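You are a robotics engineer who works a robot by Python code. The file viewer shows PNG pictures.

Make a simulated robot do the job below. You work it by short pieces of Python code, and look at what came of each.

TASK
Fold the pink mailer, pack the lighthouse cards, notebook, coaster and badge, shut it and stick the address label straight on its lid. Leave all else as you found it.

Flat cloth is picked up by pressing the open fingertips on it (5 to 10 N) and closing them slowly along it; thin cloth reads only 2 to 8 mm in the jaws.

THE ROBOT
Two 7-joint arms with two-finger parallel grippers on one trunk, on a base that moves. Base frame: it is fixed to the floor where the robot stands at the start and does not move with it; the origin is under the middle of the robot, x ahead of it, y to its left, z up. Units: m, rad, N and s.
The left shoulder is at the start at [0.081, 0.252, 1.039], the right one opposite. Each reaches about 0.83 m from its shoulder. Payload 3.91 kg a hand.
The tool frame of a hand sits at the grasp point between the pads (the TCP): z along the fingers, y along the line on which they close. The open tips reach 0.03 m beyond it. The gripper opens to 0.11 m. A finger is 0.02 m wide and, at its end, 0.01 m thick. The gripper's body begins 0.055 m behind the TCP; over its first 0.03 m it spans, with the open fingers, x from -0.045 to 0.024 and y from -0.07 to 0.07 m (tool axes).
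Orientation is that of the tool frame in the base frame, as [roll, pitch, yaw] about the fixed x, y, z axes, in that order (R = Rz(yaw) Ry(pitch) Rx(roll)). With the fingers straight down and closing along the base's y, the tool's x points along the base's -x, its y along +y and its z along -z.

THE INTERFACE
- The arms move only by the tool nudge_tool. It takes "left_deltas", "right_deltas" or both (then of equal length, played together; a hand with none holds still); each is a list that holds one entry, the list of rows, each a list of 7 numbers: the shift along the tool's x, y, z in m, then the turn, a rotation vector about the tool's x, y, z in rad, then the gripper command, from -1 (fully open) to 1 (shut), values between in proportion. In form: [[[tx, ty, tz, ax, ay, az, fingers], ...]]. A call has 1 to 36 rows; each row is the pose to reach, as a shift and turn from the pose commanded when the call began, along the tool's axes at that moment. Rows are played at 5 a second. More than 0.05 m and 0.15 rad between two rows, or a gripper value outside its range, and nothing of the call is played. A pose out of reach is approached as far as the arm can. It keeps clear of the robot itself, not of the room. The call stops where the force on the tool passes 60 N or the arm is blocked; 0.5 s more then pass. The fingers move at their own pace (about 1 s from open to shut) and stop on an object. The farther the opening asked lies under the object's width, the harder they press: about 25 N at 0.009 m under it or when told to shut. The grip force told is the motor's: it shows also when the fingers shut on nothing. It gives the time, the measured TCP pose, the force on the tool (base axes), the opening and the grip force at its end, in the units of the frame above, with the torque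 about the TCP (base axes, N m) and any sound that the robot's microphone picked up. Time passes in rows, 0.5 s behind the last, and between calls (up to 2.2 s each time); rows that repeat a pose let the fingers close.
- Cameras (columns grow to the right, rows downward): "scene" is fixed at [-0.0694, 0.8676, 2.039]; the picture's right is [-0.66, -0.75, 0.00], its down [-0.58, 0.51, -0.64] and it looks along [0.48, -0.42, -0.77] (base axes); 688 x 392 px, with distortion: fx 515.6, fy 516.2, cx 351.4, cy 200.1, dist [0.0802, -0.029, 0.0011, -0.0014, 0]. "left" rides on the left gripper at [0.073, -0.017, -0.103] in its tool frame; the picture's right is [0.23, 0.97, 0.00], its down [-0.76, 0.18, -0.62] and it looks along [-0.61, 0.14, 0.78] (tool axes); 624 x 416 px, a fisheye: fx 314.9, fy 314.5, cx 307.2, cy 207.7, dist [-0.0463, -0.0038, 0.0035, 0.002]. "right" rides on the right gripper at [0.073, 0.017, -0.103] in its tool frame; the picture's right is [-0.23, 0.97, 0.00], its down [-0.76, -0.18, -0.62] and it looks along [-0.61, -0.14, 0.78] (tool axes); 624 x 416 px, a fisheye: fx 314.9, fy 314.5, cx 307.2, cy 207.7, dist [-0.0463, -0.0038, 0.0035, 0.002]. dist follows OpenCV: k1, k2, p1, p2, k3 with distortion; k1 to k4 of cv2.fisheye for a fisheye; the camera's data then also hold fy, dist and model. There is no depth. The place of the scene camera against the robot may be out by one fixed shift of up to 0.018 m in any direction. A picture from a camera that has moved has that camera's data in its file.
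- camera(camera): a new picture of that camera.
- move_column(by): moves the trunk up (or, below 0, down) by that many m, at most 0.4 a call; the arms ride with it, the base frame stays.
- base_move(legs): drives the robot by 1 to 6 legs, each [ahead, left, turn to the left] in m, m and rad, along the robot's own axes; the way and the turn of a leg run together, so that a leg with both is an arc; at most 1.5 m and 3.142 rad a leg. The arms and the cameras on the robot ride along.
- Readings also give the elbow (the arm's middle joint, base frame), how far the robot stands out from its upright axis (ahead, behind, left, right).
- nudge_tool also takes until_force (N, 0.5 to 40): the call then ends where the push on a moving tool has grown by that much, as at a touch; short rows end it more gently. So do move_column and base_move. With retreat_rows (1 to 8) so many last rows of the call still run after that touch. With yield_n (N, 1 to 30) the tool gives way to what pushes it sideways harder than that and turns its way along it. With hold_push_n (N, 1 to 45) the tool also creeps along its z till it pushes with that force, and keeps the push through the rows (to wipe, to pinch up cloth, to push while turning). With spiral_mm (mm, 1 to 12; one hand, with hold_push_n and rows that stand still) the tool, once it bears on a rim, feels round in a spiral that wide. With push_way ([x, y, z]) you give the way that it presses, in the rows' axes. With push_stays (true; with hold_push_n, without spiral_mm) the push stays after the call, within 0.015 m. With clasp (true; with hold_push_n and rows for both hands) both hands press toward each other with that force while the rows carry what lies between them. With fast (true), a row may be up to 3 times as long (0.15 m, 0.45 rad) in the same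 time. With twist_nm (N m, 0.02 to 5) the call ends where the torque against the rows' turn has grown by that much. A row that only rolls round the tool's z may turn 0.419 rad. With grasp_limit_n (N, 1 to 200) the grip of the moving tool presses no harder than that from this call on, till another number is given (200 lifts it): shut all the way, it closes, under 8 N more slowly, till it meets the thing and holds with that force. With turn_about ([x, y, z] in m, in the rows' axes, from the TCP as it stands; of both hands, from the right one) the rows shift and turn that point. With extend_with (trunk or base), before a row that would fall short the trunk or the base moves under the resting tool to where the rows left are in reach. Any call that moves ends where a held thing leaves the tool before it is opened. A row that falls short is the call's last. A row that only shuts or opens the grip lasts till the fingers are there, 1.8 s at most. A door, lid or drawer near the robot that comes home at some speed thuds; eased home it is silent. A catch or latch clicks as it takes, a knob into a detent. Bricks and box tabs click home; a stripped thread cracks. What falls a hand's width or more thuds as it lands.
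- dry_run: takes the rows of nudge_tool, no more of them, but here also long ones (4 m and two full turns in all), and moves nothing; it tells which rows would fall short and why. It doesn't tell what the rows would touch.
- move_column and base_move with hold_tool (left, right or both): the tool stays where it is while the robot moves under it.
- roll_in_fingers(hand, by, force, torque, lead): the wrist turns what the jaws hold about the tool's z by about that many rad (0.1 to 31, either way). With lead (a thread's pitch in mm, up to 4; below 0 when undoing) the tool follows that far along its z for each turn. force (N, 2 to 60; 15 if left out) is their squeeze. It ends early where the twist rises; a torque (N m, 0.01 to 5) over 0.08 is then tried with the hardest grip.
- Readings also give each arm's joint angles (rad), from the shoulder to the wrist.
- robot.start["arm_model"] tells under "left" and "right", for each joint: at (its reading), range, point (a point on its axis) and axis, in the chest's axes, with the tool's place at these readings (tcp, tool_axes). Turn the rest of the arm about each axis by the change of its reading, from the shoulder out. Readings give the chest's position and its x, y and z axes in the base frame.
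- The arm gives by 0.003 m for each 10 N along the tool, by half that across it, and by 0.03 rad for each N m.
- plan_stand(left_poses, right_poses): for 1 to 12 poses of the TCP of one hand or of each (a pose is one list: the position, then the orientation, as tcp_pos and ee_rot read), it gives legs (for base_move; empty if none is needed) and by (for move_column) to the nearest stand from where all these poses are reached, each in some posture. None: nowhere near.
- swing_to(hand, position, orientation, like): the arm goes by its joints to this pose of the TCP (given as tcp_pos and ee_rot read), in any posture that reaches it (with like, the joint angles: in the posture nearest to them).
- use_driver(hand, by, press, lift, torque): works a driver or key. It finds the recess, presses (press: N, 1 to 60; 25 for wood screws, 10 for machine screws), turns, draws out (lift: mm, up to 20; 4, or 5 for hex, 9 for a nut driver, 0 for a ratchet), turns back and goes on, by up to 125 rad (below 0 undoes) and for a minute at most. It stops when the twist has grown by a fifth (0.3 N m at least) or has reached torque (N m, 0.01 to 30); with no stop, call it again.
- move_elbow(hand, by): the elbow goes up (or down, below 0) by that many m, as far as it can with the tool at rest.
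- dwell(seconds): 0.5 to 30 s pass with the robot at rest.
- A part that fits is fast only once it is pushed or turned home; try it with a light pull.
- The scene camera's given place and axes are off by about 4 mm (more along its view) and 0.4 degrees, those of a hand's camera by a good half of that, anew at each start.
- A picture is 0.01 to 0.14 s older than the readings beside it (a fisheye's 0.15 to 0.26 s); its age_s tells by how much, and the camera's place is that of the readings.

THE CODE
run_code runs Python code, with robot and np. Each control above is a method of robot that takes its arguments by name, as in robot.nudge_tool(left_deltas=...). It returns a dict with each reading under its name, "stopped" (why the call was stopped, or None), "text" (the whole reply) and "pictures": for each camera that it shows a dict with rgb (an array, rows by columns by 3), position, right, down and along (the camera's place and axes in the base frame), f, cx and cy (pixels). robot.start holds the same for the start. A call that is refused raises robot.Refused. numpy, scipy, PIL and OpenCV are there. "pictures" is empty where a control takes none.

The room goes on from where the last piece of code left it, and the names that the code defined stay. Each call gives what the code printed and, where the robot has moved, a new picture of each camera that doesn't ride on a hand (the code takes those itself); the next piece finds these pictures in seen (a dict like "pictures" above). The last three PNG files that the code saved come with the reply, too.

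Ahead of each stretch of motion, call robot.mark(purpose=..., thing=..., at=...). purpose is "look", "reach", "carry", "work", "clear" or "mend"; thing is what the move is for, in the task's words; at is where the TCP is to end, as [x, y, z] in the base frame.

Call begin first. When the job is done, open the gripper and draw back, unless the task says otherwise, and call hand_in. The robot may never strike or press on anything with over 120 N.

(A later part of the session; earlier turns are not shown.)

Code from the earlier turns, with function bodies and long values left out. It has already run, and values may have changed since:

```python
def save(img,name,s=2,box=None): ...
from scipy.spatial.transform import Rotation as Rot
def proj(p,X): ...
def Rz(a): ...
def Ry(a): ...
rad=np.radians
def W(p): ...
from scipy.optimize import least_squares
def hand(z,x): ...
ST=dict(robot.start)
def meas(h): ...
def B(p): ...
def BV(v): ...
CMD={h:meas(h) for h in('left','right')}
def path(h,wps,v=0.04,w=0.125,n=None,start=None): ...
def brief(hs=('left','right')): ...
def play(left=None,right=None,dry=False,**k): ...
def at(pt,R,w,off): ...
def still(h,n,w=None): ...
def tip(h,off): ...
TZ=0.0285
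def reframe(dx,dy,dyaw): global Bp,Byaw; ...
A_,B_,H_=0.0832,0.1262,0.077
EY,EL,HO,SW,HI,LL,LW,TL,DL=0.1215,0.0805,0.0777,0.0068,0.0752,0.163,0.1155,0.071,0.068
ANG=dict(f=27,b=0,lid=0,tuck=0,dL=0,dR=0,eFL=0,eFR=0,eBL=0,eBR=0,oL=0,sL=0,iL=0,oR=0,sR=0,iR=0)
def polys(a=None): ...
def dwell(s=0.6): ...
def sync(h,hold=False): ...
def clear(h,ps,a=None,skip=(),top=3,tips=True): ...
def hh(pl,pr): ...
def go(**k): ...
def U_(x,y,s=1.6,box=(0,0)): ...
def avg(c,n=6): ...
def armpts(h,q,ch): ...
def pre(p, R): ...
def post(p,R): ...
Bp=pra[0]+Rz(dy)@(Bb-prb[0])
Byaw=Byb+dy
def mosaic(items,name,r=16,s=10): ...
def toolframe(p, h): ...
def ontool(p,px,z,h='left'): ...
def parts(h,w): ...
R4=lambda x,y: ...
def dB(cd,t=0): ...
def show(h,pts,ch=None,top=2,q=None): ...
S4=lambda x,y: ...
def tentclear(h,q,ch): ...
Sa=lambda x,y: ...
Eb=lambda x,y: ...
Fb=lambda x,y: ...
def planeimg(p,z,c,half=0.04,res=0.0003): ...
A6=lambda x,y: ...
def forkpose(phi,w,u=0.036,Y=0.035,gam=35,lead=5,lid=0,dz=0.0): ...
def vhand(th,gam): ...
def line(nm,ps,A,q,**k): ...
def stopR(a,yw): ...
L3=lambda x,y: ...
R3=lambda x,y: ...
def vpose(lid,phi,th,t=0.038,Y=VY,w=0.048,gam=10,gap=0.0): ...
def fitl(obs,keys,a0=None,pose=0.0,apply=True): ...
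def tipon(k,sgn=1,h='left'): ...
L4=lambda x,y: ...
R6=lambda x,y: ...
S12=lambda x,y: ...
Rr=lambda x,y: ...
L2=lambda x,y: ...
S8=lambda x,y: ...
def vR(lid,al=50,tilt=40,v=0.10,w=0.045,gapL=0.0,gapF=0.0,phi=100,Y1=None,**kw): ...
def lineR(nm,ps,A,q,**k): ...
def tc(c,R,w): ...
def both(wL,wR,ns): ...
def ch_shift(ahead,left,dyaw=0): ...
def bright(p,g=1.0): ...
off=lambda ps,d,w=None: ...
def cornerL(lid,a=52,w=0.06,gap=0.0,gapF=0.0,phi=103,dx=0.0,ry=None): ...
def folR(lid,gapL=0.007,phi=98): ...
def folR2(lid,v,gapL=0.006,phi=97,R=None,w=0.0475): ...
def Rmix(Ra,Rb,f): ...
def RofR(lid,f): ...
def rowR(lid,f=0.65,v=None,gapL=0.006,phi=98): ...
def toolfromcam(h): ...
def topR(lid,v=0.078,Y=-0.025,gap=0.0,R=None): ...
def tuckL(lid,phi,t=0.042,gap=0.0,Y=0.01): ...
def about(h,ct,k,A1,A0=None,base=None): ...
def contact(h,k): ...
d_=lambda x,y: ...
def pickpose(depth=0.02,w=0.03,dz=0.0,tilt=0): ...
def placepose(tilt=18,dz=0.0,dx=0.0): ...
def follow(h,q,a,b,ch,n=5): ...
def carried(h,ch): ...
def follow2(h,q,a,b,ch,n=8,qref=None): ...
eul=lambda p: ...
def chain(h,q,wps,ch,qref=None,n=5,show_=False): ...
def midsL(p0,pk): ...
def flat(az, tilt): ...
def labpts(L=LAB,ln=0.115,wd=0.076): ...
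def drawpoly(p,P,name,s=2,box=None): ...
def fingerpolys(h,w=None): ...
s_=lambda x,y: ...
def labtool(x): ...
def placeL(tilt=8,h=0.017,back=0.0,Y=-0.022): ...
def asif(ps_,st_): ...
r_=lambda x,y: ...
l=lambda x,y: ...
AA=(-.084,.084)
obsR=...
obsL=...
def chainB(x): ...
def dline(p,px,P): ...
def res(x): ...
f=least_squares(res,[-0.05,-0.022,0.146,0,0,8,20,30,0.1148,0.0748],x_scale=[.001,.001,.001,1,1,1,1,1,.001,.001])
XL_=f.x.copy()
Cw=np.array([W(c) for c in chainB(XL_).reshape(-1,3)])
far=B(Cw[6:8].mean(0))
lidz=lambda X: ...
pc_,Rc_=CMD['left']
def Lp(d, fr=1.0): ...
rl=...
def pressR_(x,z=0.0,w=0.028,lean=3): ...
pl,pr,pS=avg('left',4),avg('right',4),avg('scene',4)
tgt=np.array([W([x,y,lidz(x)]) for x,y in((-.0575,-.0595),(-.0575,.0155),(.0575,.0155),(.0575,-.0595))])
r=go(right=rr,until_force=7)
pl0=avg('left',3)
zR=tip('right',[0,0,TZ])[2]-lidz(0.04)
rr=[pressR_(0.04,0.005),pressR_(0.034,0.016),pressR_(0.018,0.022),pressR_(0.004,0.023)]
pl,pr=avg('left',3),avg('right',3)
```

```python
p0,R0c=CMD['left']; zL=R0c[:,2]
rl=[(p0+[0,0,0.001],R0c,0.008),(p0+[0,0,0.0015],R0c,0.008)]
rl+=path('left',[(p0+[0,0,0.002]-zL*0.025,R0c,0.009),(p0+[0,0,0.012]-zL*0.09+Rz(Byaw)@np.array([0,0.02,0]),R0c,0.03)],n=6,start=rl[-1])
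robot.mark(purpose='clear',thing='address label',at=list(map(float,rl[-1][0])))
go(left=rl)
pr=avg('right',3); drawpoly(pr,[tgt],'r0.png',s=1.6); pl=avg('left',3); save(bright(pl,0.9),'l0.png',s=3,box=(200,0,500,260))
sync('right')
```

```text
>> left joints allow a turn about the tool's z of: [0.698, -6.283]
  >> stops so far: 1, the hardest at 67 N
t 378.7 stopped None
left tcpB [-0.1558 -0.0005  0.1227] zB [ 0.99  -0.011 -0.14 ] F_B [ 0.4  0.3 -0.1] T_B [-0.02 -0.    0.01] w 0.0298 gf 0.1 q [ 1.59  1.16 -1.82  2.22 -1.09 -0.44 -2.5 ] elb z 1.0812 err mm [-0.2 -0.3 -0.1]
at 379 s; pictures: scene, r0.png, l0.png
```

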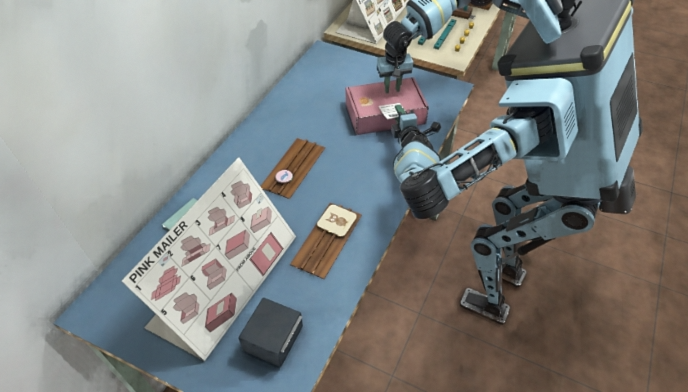

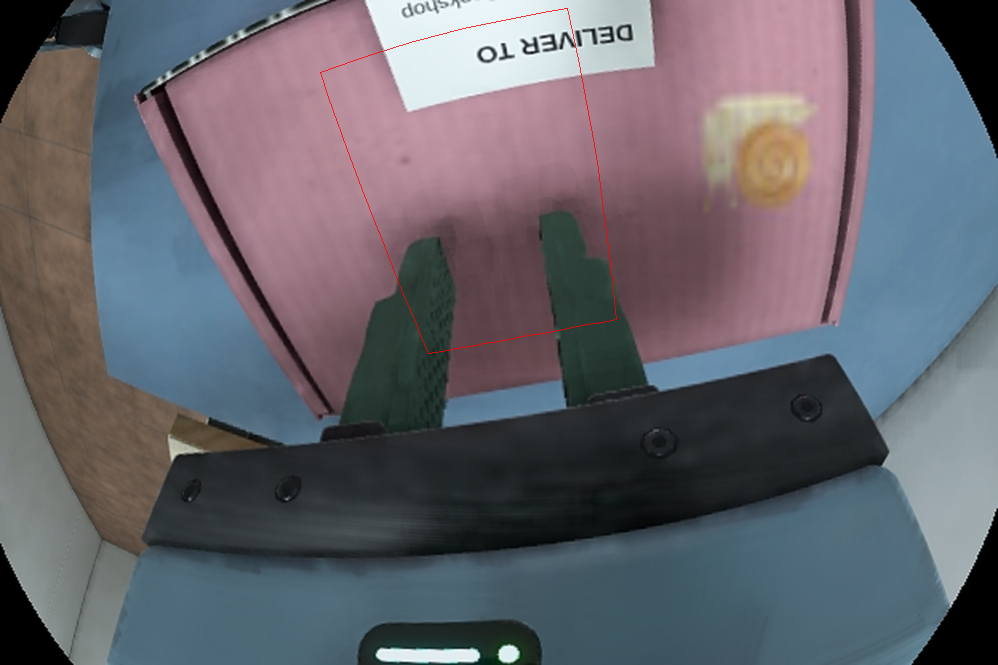

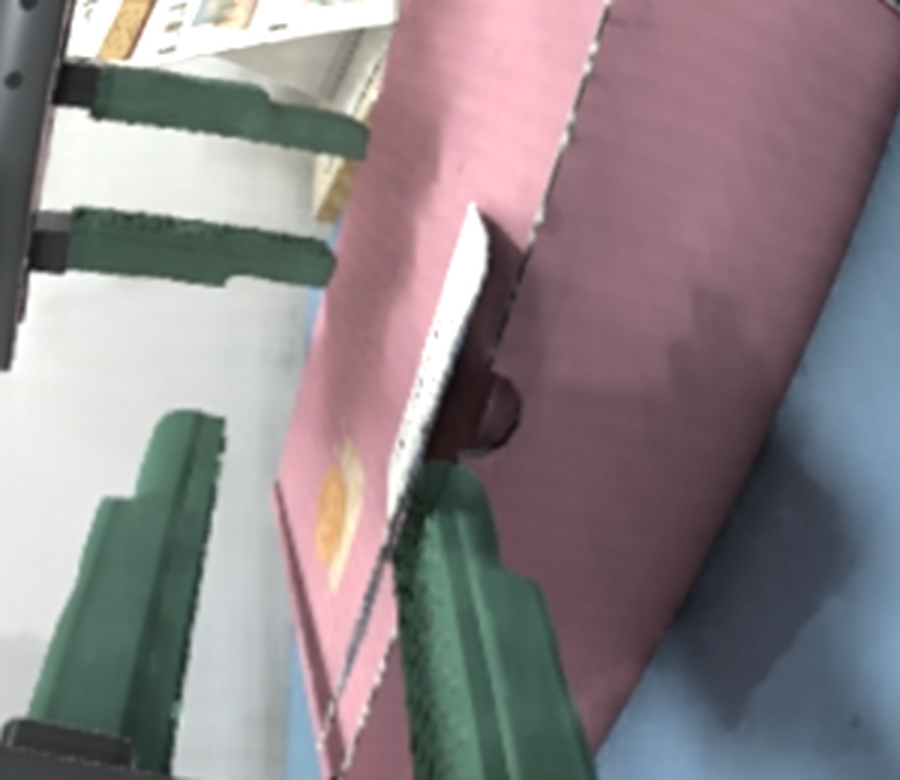

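```python
pl,pr,pS=avg('left',10),avg('right',6),avg('scene',12)
save(bright(pl,0.7),'l.png',s=5,box=(230,50,430,290))
save(pS['rgb'],'s.png',s=12,box=(360,75,440,150))
save(pr['rgb'],'r.png',s=3,box=(70,0,560,150))
print(r['text'] if False else ST['text'])
```

```text
time_s: 378.7
left_tcp_pos: [0.7865, -0.0874, 0.9242]
left_ee_rot: [-1.711, -0.004, -2.065]
left_contact_force: [0.5, 0.1, -0.1]
left_wrist_torque: [-0.02, 0.01, 0.01]
left_width: 0.0298
left_gripper_force: 0.1
left_joint angles: [1.593, 1.159, -1.824, 2.217, -1.086, -0.436, -2.505]
left_elbow: [0.4213, 0.1992, 1.0812]
right_tcp_pos: [0.9183, -0.1792, 0.9269]
right_ee_rot: [3.137, 0.047, 2.657]
right_contact_force: [-0.1, 0.4, 0.6]
right_wrist_torque: [0.01, -0.03, 0.01]
right_width: 0.0279
right_gripper_force: 0.2
right_joint angles: [2.234, -0.047, -2.059, 1.161, -1.197, 1.232, -1.246]
right_elbow: [0.8297, -0.4622, 1.2105]
left joints allow a turn about the tool's z of: [0.698, -6.283]
trunk travel left (down, up): [-0.414, 0.1]
robot x, y, heading: [0.3991, -0.3821, 0.32]
stands out: [0.611, 0.285, 0.615, 0.315]
chest position: [0.4393, -0.3669, 1.1592]
chest axes: [[0.8584, 0.2823, -0.4284], [-0.3124, 0.95, 0.0001], [0.407, 0.1337, 0.9036]]
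stops so far: 1, the hardest at 67 N
at 379 s; pictures: l.png, s.png, r.png
```

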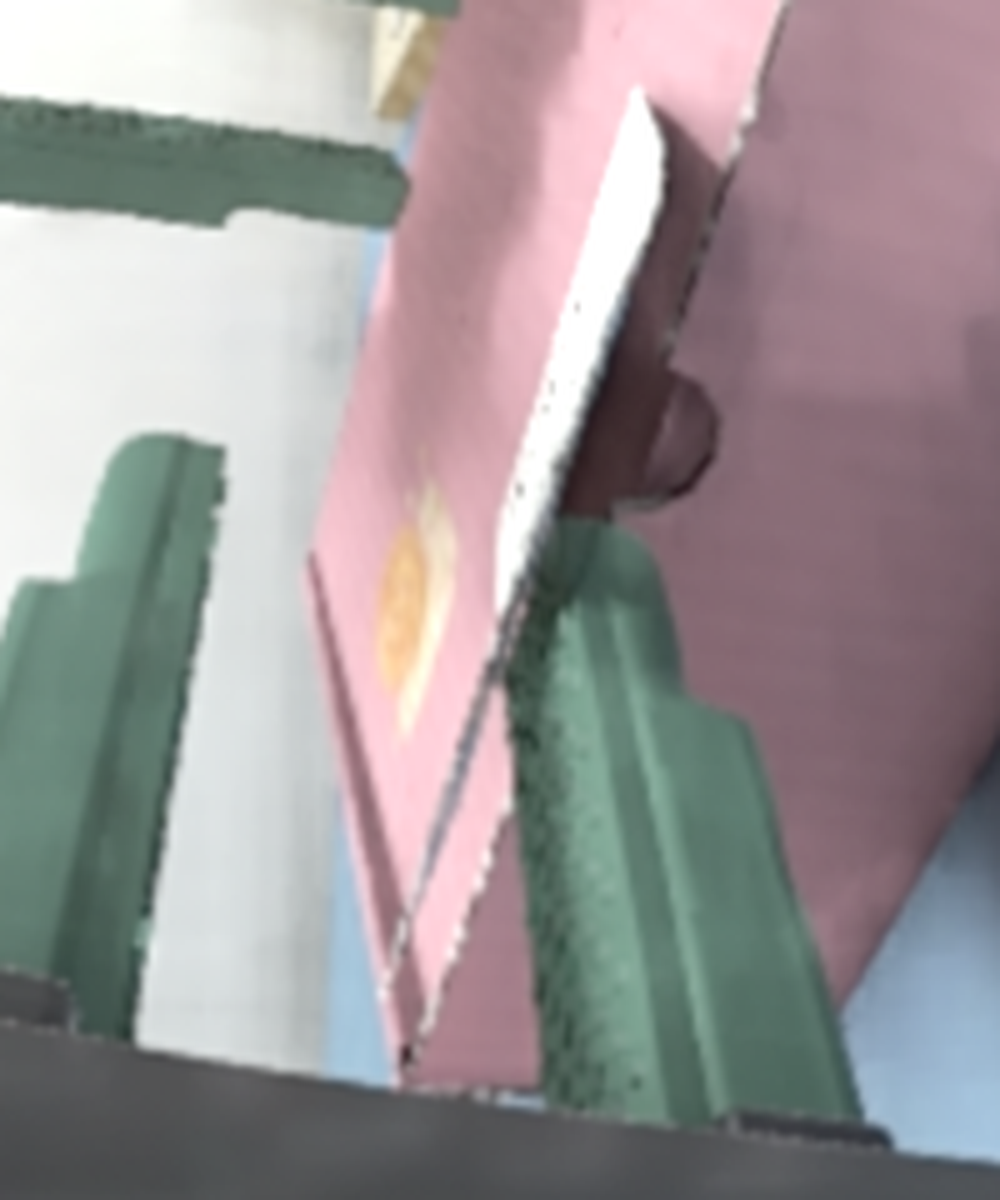

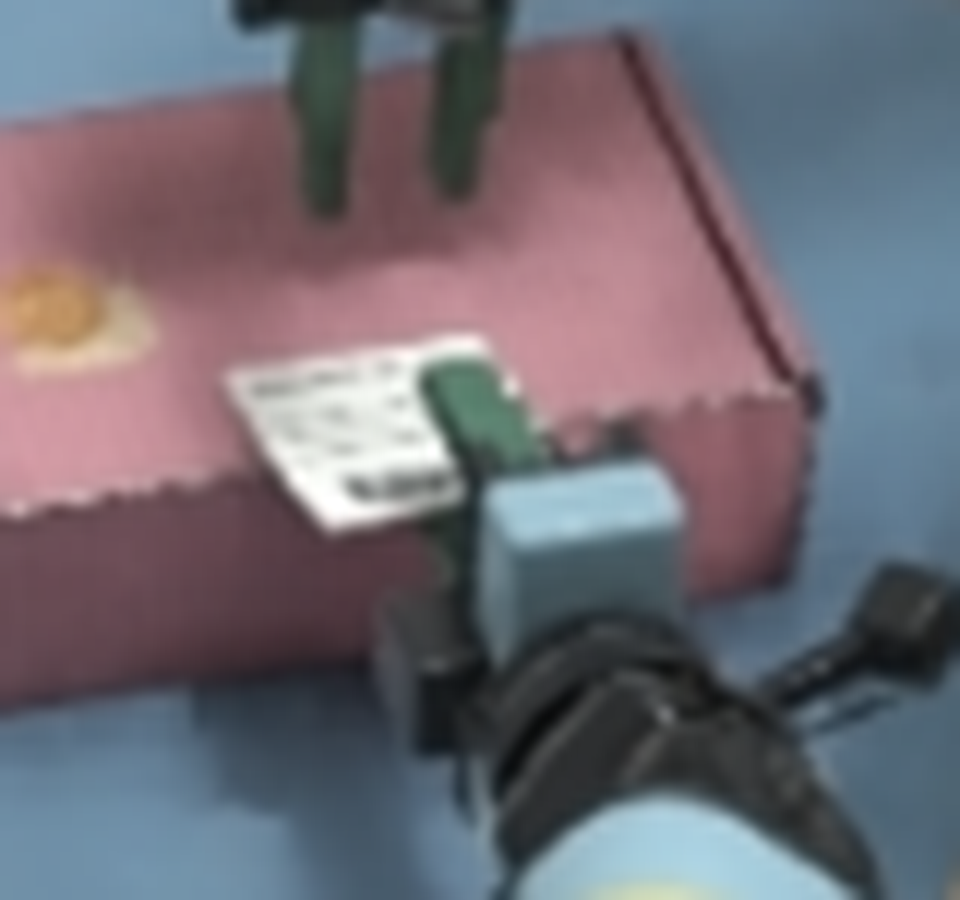

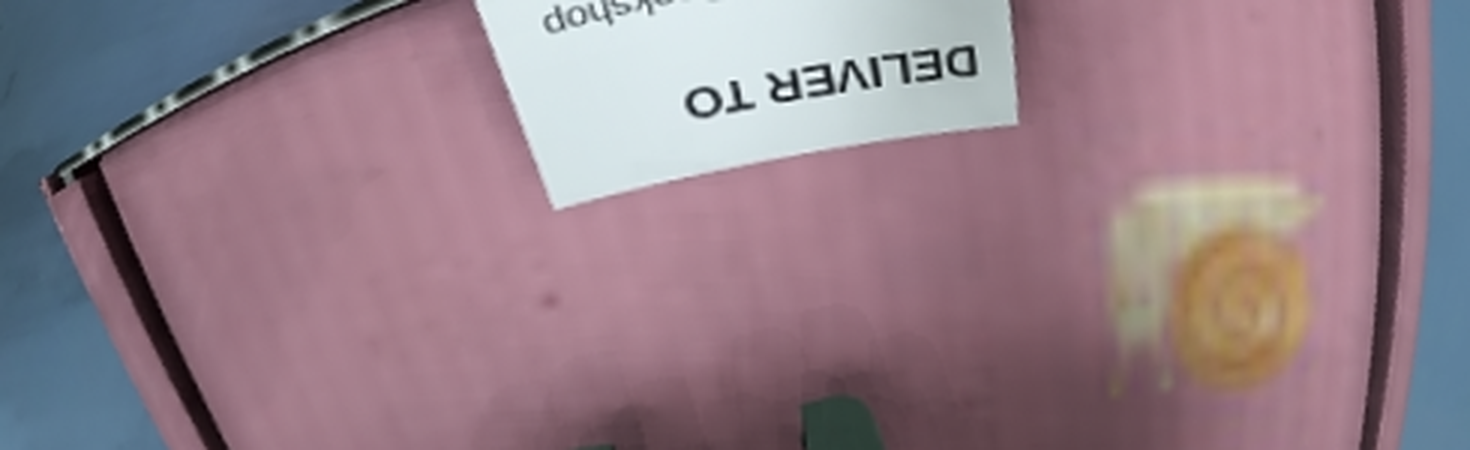

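```python
r_=lambda x,y:np.array(U_(x,y,3,(70,0))); l=lambda x,y:np.array(U_(x,y,5,(230,50))); s_=lambda x,y:np.array(U_(x,y,12,(360,75)))
def res(x):
    C=chainB(x); pj=lambda p,c:proj(p,W(c))[0]
    out=list(pj(pr,C[3,0])-r_(555,210))+list(pj(pr,C[3,1])-r_(1018,123))+[dline(pr,r_(480,3),C[:,0]),dline(pr,r_(1012,3),C[:,1])]
    out+=list((pj(pl,C[0,1])-l(385,1003))*0.7)+list((pj(pl,C[3,0])-l(638,88))*0.7)+[dline(pl,l(520,590),C[0])*0.7]
    out+=list((pj(pS,C[0,1])-pj(pS,C[3,1])-(s_(325,530)-s_(222,375)))*1.0)
    return np.r_[out,(x[8]-0.1155)*2000,(x[9]-0.075)*2000,(C[3,:,2].mean()-lidz(C[3,0,0])-0.001)*1000,x[4]*2,(x[5]-8)*0.5,(x[7]-x[6]-3)*0.2]
f=least_squares(res,[-0.145,0,0.105,0,0,8,12,14,0.1148,0.0748],x_scale=[.001,.001,.001,1,1,1,1,1,.001,.001]); print(f.x.round(4)); print(f.fun.round(1)); C=chainB(f.x); print(C.round(4))
p,R=meas('left'); print('in tool',((np.array([W(c) for c in C.reshape(-1,3)])-p)@R).round(4)); print('tip',tip('left',[0,0.0165,TZ]))
drawpoly(pl,[np.array([W(c) for c in list(C[:,0])+list(C[::-1,1])])]+fingerpolys('left',0.034)[:1],'l.png',s=5,box=(230,50,430,290))
```

```text
[-0.1468  0.0028  0.1112 -0.9201 -0.3092  9.9622 23.4873 19.0872  0.1158  0.0748]
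[ 0.7 -1.8 -0.1  0.5 -0.9  1.1  0.4 -1.3 -0.6 -1.5  0.2  0.1  0.5  0.6 -0.3 -0.3 -0.6  1.  -1.5]
[[[-0.1474 -0.0346  0.1114]
  [-0.1462  0.0402  0.111 ]]

 [[-0.1094 -0.0353  0.1047]
  [-0.1082  0.0395  0.1043]]

 [[-0.074  -0.0359  0.0893]
  [-0.0728  0.0389  0.0889]]

 [[-0.0375 -0.0366  0.0767]
  [-0.0363  0.0382  0.0763]]]
in tool [[ 0.034   0.0101  0.0103]
 [-0.0409  0.0102  0.0107]
 [ 0.0342  0.0114  0.0489]
 [-0.0407  0.0115  0.0493]
 [ 0.0343  0.0217  0.0861]
 [-0.0405  0.0218  0.0865]
 [ 0.0346  0.0291  0.124 ]
 [-0.0403  0.0292  0.1244]]
tip [-0.1299 -0.0009  0.1024]
at 379 s; pictures: l.png
```

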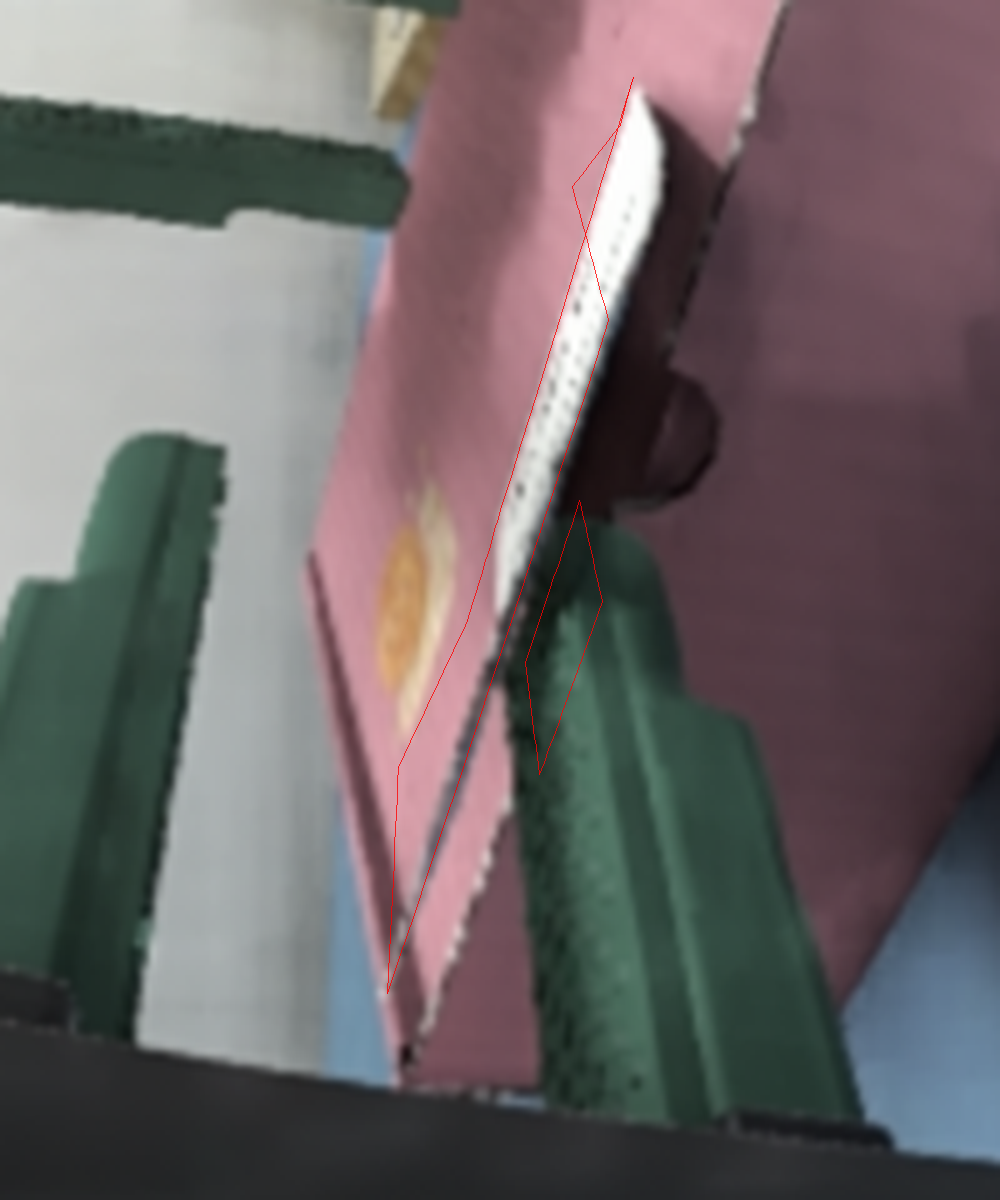

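```python
p0,R0c=CMD['left']; zL=R0c[:,2]
robot.mark(purpose='mend',thing='address label',at=list(map(float,p0+zL*0.002-[0,0,0.006])))
rl=[(p0+zL*0.001-[0,0,0.002],R0c,0.02),(p0+zL*0.002-[0,0,0.004],R0c,0.01),(p0+zL*0.002-[0,0,0.006],R0c,0.0)]
rl+=[rl[-1]]*2
rr=path('right',[pressR_(0.04,0.062)],n=5)
go(left=rl,right=rr)
pl=avg('left',3); save(bright(pl,0.8),'l0.png',s=4,box=(230,30,430,260)); print(ST['left_gripper_force'])
```

```text
>> left joints allow a turn about the tool's z of: [0.698, -6.283]
  >> right joints allow a turn about the tool's z of: [3.491, -1.571]
  >> stops so far: 1, the hardest at 67 N
t 380.0 stopped None
left tcpB [-0.1544  0.0002  0.116 ] zB [ 0.99  -0.011 -0.138] F_B [-0.6  0.8  0.5] T_B [ 0.03  0.01 -0.01] w 0.0003 gf 25.0 q [ 1.58  1.15 -1.82  2.2  -1.11 -0.44 -2.49] elb z 1.0757 err mm [-0.8  0.5 -0.5]
right tcpB [ 0.0398 -0.0229  0.1704] zB [ 0.05  -0.001 -0.999] F_B [0.8 0.1 0.5] T_B [ 0.01 -0.   -0.03] w 0.0279 gf 0.0 q [ 2.28  0.   -2.02  1.11 -1.17  1.32 -1.34] elb z 1.229 err mm [ 1.3 -0.9  1.3]
25.0
at 380 s; pictures: scene, l0.png
```

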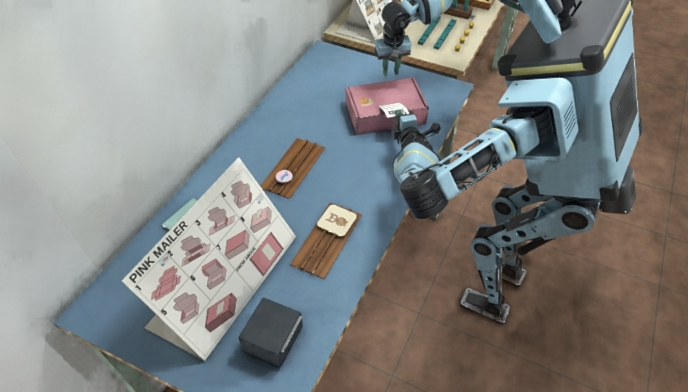

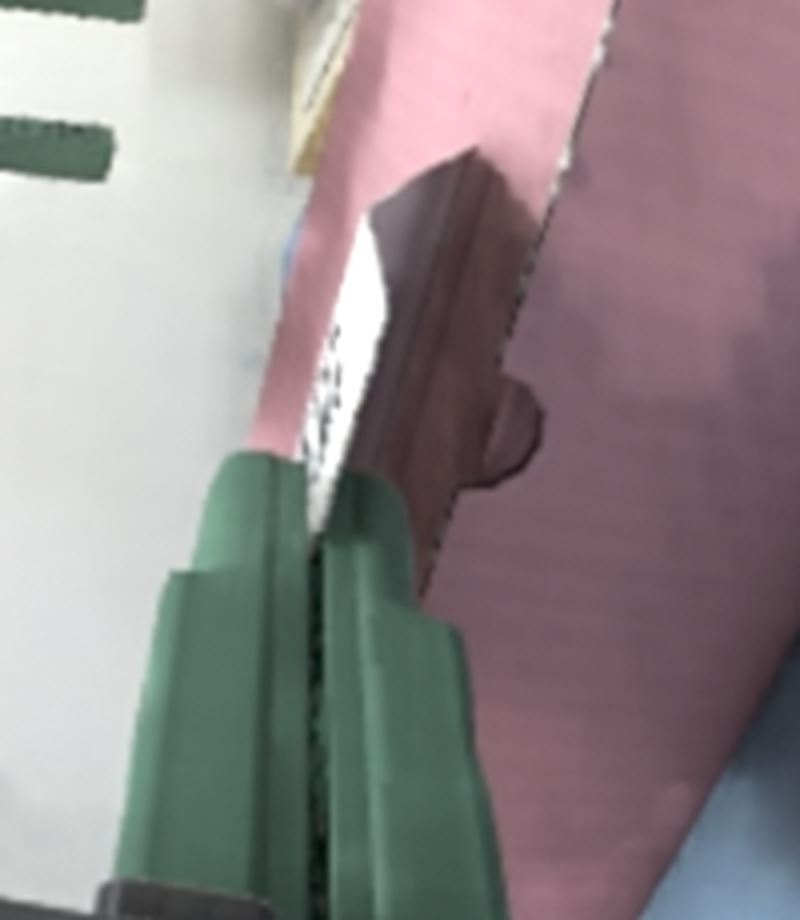

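```python
p0,R0c=CMD['left']
hl=(W(np.array([-0.0315,-0.0223,0.131]))-R0c[:,2]*TZ,R0c,0.0)
rl=path('left',[(p0+zL*0.004+[0,0,0.016],R0c,0.0),((p0+hl[0])/2+[0,0,0.014],R0c,0.0),hl],n=8)
robot.mark(purpose='mend',thing='address label',at=list(map(float,hl[0])))
go(left=rl+[rl[-1]]*2)
pl,pr=avg('left',6),avg('right',6)
save(pr['rgb'],'r.png',s=3.4,box=(105,0,525,200)); save(bright(pl,0.9),'l.png',s=3.6,box=(290,0,624,300))
```

```text
>> left_mean force: [0.19, 0.21, -0.36]
  >> right_mean force: [0.46, 0.16, -0.14]
  >> left joints allow a turn about the tool's z of: [0.698, -6.283]
  >> stops so far: 1, the hardest at 67 N
t 382.3 stopped None
left tcpB [-0.0616 -0.0208  0.1344] zB [ 0.99  -0.011 -0.138] F_B [-0.   0.4 -0.2] T_B [ 0.04 -0.    0.01] w 0.0003 gf 24.3 q [ 1.73  0.85 -1.87  2.08 -0.74 -0.55 -2.7 ] elb z 1.0747 err mm [-1.8  1.1 -0.6]
at 382 s; pictures: scene, r.png, l.png
```

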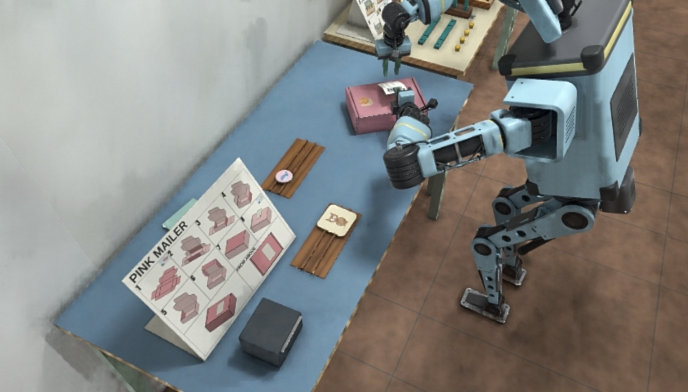

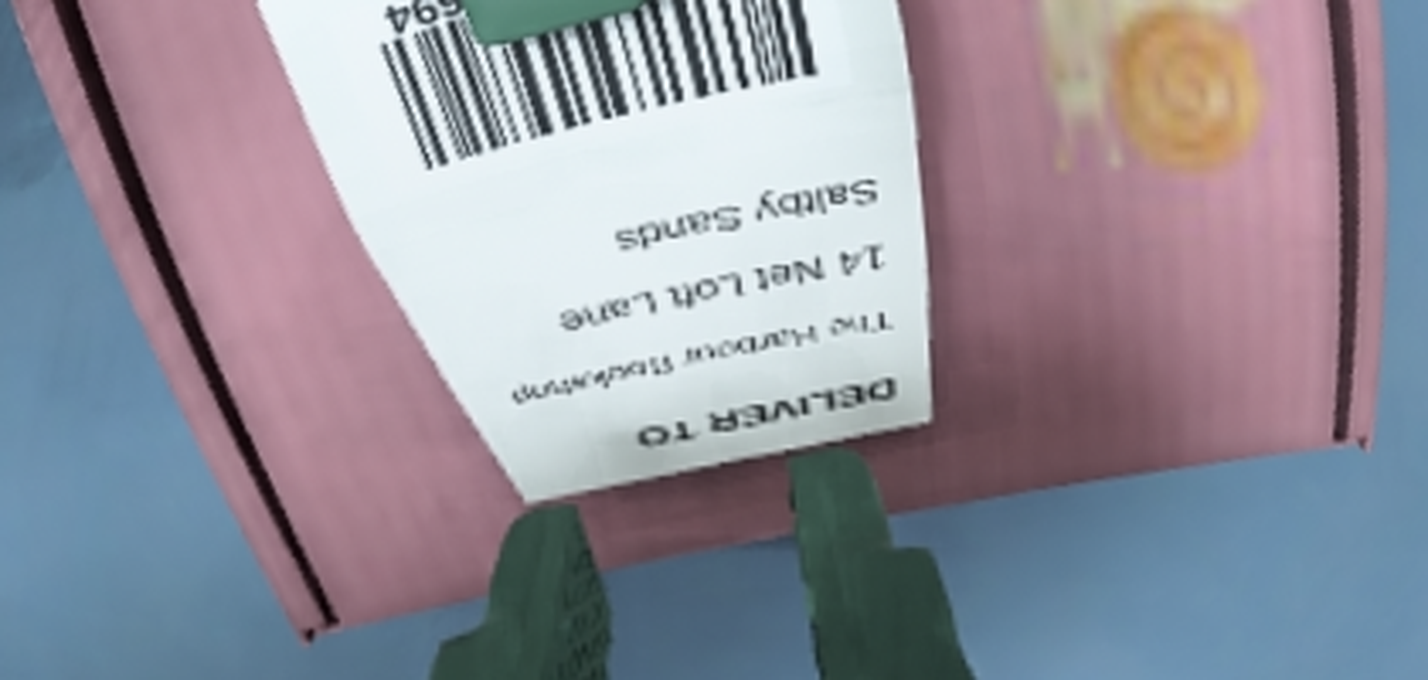

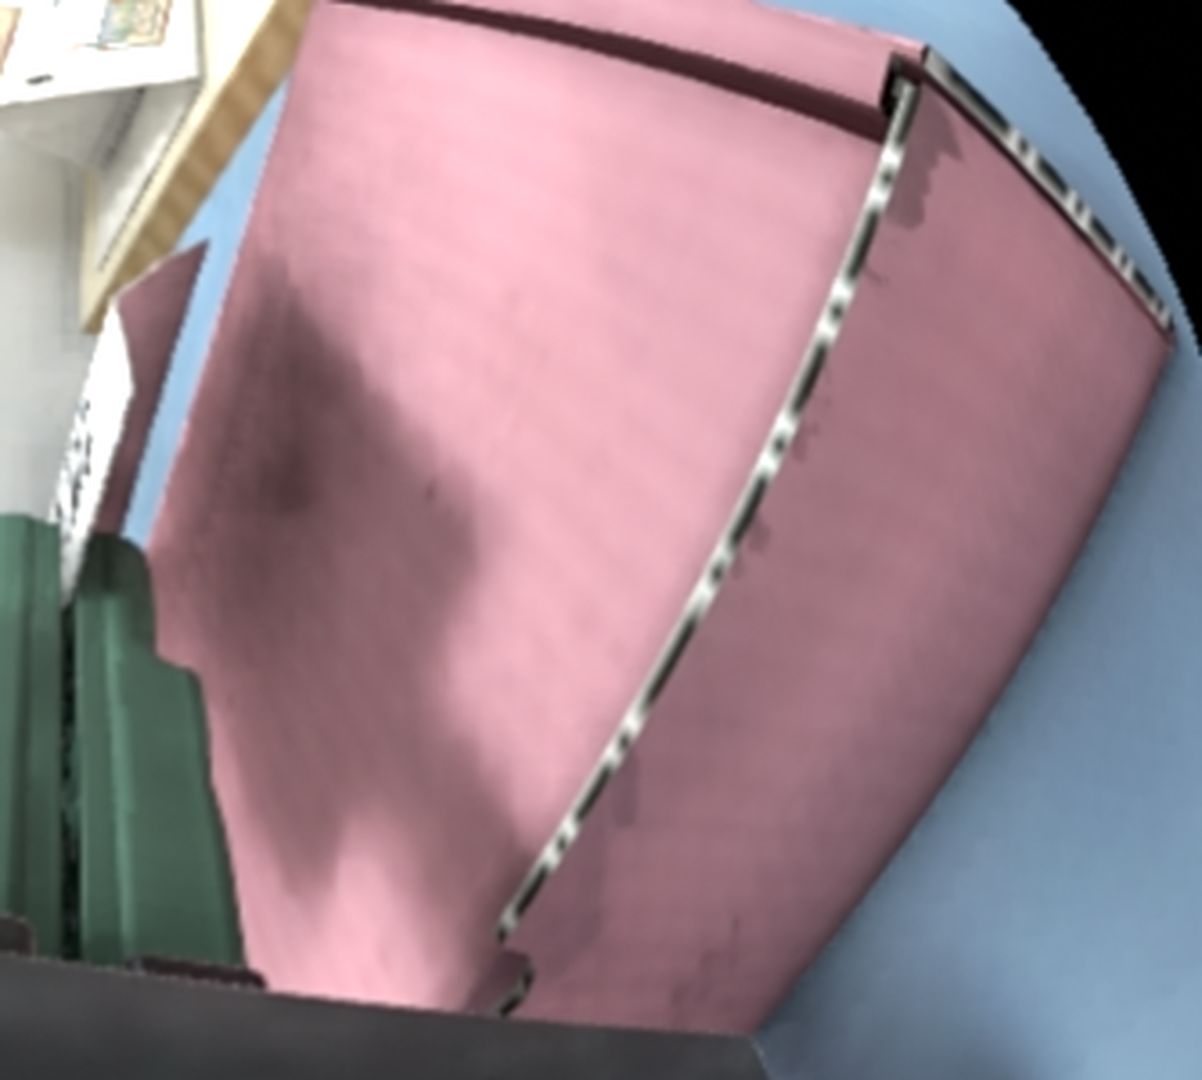

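```python
p0,R0c=CMD['left']
LT_=lambda X,Z:(W(np.array([X,-0.0228,Z]))-R0c[:,2]*TZ,R0c,0.0)
rl=[LT_(-0.0295,0.125),LT_(-0.029,0.119),LT_(-0.029,0.1158),LT_(-0.031,0.1108),LT_(-0.033,0.1048),LT_(-0.0345,0.0988),LT_(-0.035,0.0948),LT_(-0.035,0.0948),LT_(-0.035,0.0948)]
rr=[pressR_(0.039,z) for z in(0.056,0.049,0.042,0.035,0.028,0.021,0.014,0.009,0.0055)]
robot.mark(purpose='carry',thing='address label',at=list(map(float,rl[-1][0])))
go(left=rl,right=rr)
robot.mark(purpose='work',thing='address label',at=list(map(float,pressR_(0.039,0.002)[0])))
r=play(right=still('right',7),hold_push_n=9,push_stays=True)
print(tip('right',[0,0,TZ])); brief(['left'])
pl,pr=avg('left',3),avg('right',3)
save(bright(pl,0.9),'l.png',s=5,box=(250,20,430,200)); drawpoly(pr,[tgt],'r.png',s=2)
```

```text
  >> left joints allow a turn about the tool's z of: [0.873, -6.283]
  >> right joints allow a turn about the tool's z of: [4.538, -1.571]
  >> stops so far: 1, the hardest at 67 N
t 384.5 stopped None
left tcpB [-0.0647 -0.0227  0.0979] zB [ 0.99  -0.011 -0.138] F_B [0.3 0.7 0.3] T_B [ 0.   -0.01  0.  ] w 0.0003 gf 24.8 q [ 1.62  0.84 -1.84  2.02 -0.88 -0.54 -2.64] elb z 1.0505 err mm [-1.5 -0.3 -0.9]
right tcpB [ 0.0389 -0.0236  0.1125] zB [ 0.054 -0.002 -0.999] F_B [-0.3  0.1  0. ] T_B [0.02 0.   0.01] w 0.0279 gf 0.0 q [ 2.19 -0.01 -2.06  1.1  -1.23  1.24 -1.32] elb z 1.197 err mm [ 1.4 -1.6 -0. ]
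  >> left_mean force: [0.96, 0.48, -0.23]
  >> right_mean force: [-0.7, -1.08, 6.26]
  >> right_still pressing with: 9
  >> right joints allow a turn about the tool's z of: [4.538, -1.571]
  >> stops so far: 1, the hardest at 67 N
t 386.1 stopped None
right tcpB [ 0.0398 -0.0244  0.1089] zB [ 0.053 -0.001 -0.999] F_B [ 0.6 -1.1  7.3] T_B [-0.01  0.08  0.05] w 0.0277 gf 0.1 q [ 2.18 -0.01 -2.06  1.1  -1.23  1.23 -1.32] elb z 1.1918 err mm [ 0.  -0.2  2.2]
[ 0.0413 -0.0244  0.0804]
left tcpB [-0.0648 -0.0228  0.0979] zB [ 0.991 -0.011 -0.137] F_B [-0.1  1.3  0.2] T_B [0.02 0.05 0.04] w 0.0003 gf 25.4 q [ 1.62  0.84 -1.84  2.02 -0.88 -0.54 -2.64] elb z 1.0505 err mm [-1.6 -0.5 -0.9]
at 386 s; pictures: scene, l.png, r.png
```

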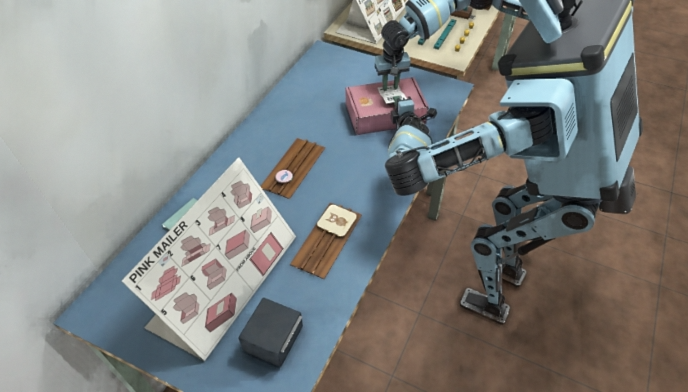

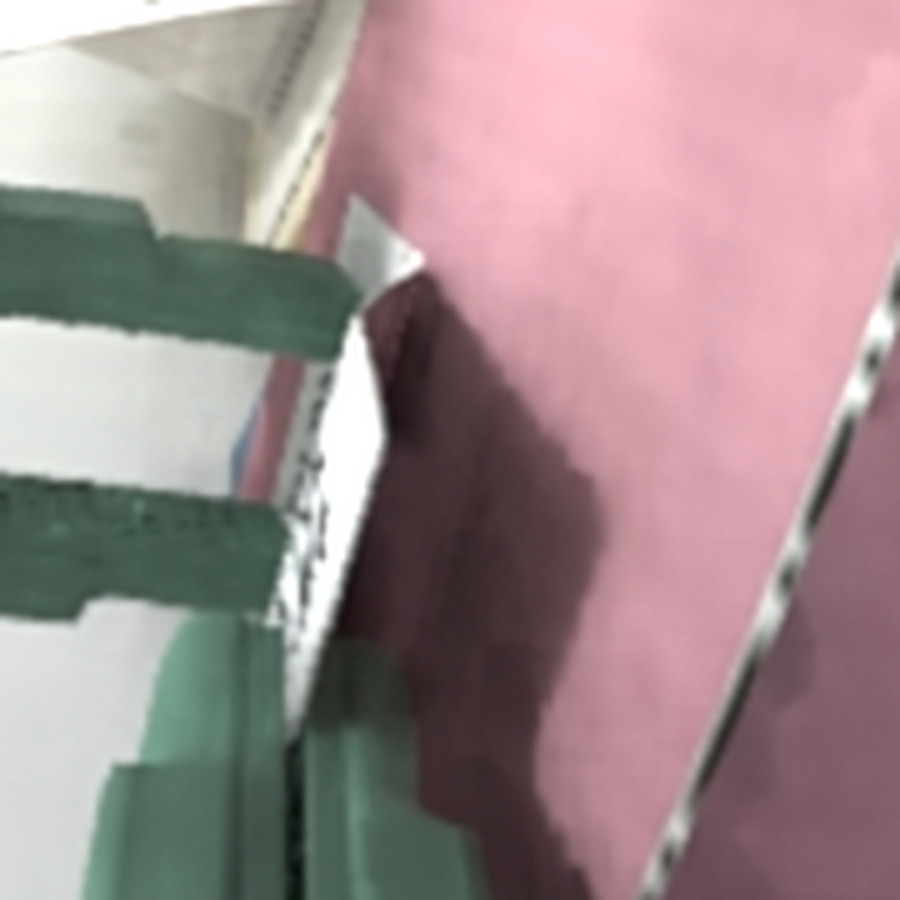

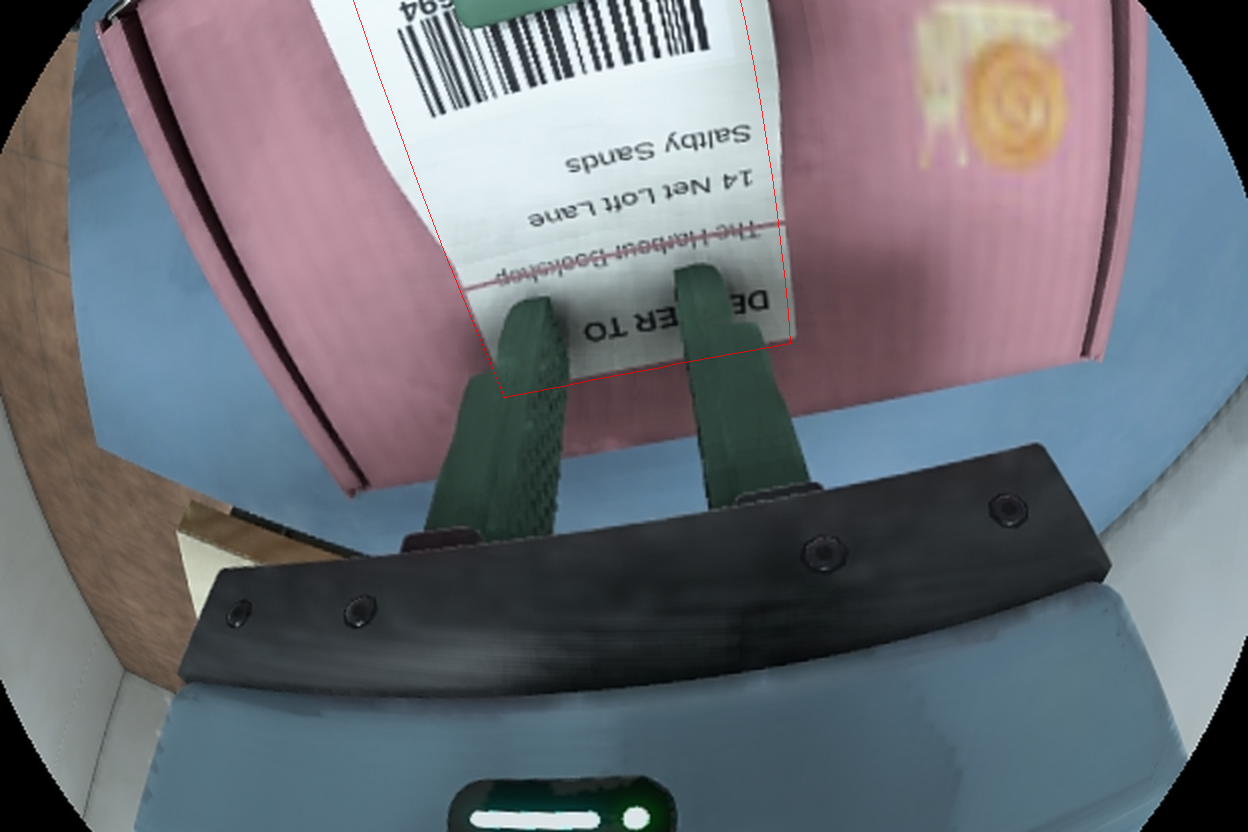

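```python
p0,R0c=CMD['left']; zL=R0c[:,2]
robot.mark(purpose='clear',thing='address label',at=list(map(float,p0-zL*0.04)))
go(left=[(p0,R0c,0.007)]*2)
pl=avg('left',3); save(bright(pl,0.9),'l0.png',s=5,box=(250,20,430,200))
rl=[(p0-zL*d+[0,0,min(d*0.08,0.002)],R0c,0.007) for d in(0.004,0.008,0.012,0.016,0.02,0.025,0.03,0.035)]
r=go(left=rl,until_force=5); brief(['right'])
pl,pr=avg('left',3),avg('right',3)
save(bright(pl,0.9),'l.png',s=5,box=(250,20,430,200)); drawpoly(pr,[tgt],'r.png',s=2)
```

```text
>> left_mean force: [0.34, 0.13, -0.06]
  >> right_mean force: [-0.58, -1.06, 8.97]
  >> right_still pressing with: 9
  >> left joints allow a turn about the tool's z of: [0.873, -6.283]
  >> stops so far: 1, the hardest at 67 N
t 387.7 stopped None
left tcpB [-0.0636 -0.0214  0.0979] zB [ 0.991 -0.011 -0.137] F_B [-0.3 -0.1 -0.1] T_B [-0.03  0.03 -0.02] w 0.0063 gf 0.1 q [ 1.62  0.84 -1.84  2.01 -0.89 -0.53 -2.64] elb z 1.0518 err mm [-0.4  0.9 -0.9]
  >> right_still pressing with: 9
  >> left joints allow a turn about the tool's z of: [0.698, -6.283]
  >> stops so far: 1, the hardest at 67 N
t 389.7 stopped None
left tcpB [-0.1    -0.0211  0.1048] zB [ 0.991 -0.011 -0.137] F_B [1.  0.3 0.7] T_B [0.03 0.01 0.  ] w 0.0063 gf 0.1 q [ 1.6   0.94 -1.85  2.11 -0.92 -0.53 -2.64] elb z 1.0583 err mm [-2.1  0.6 -0.8]
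right tcpB [ 0.0398 -0.0244  0.1089] zB [ 0.053  0.001 -0.999] F_B [-0.3 -2.  10.6] T_B [-0.05  0.07  0.  ] w 0.0277 gf 0.1 q [ 2.18 -0.01 -2.06  1.1  -1.23  1.23 -1.32] elb z 1.1918 err mm [ 0.  -0.2  2.2]
at 390 s; pictures: scene, l0.png, l.png, r.png
```

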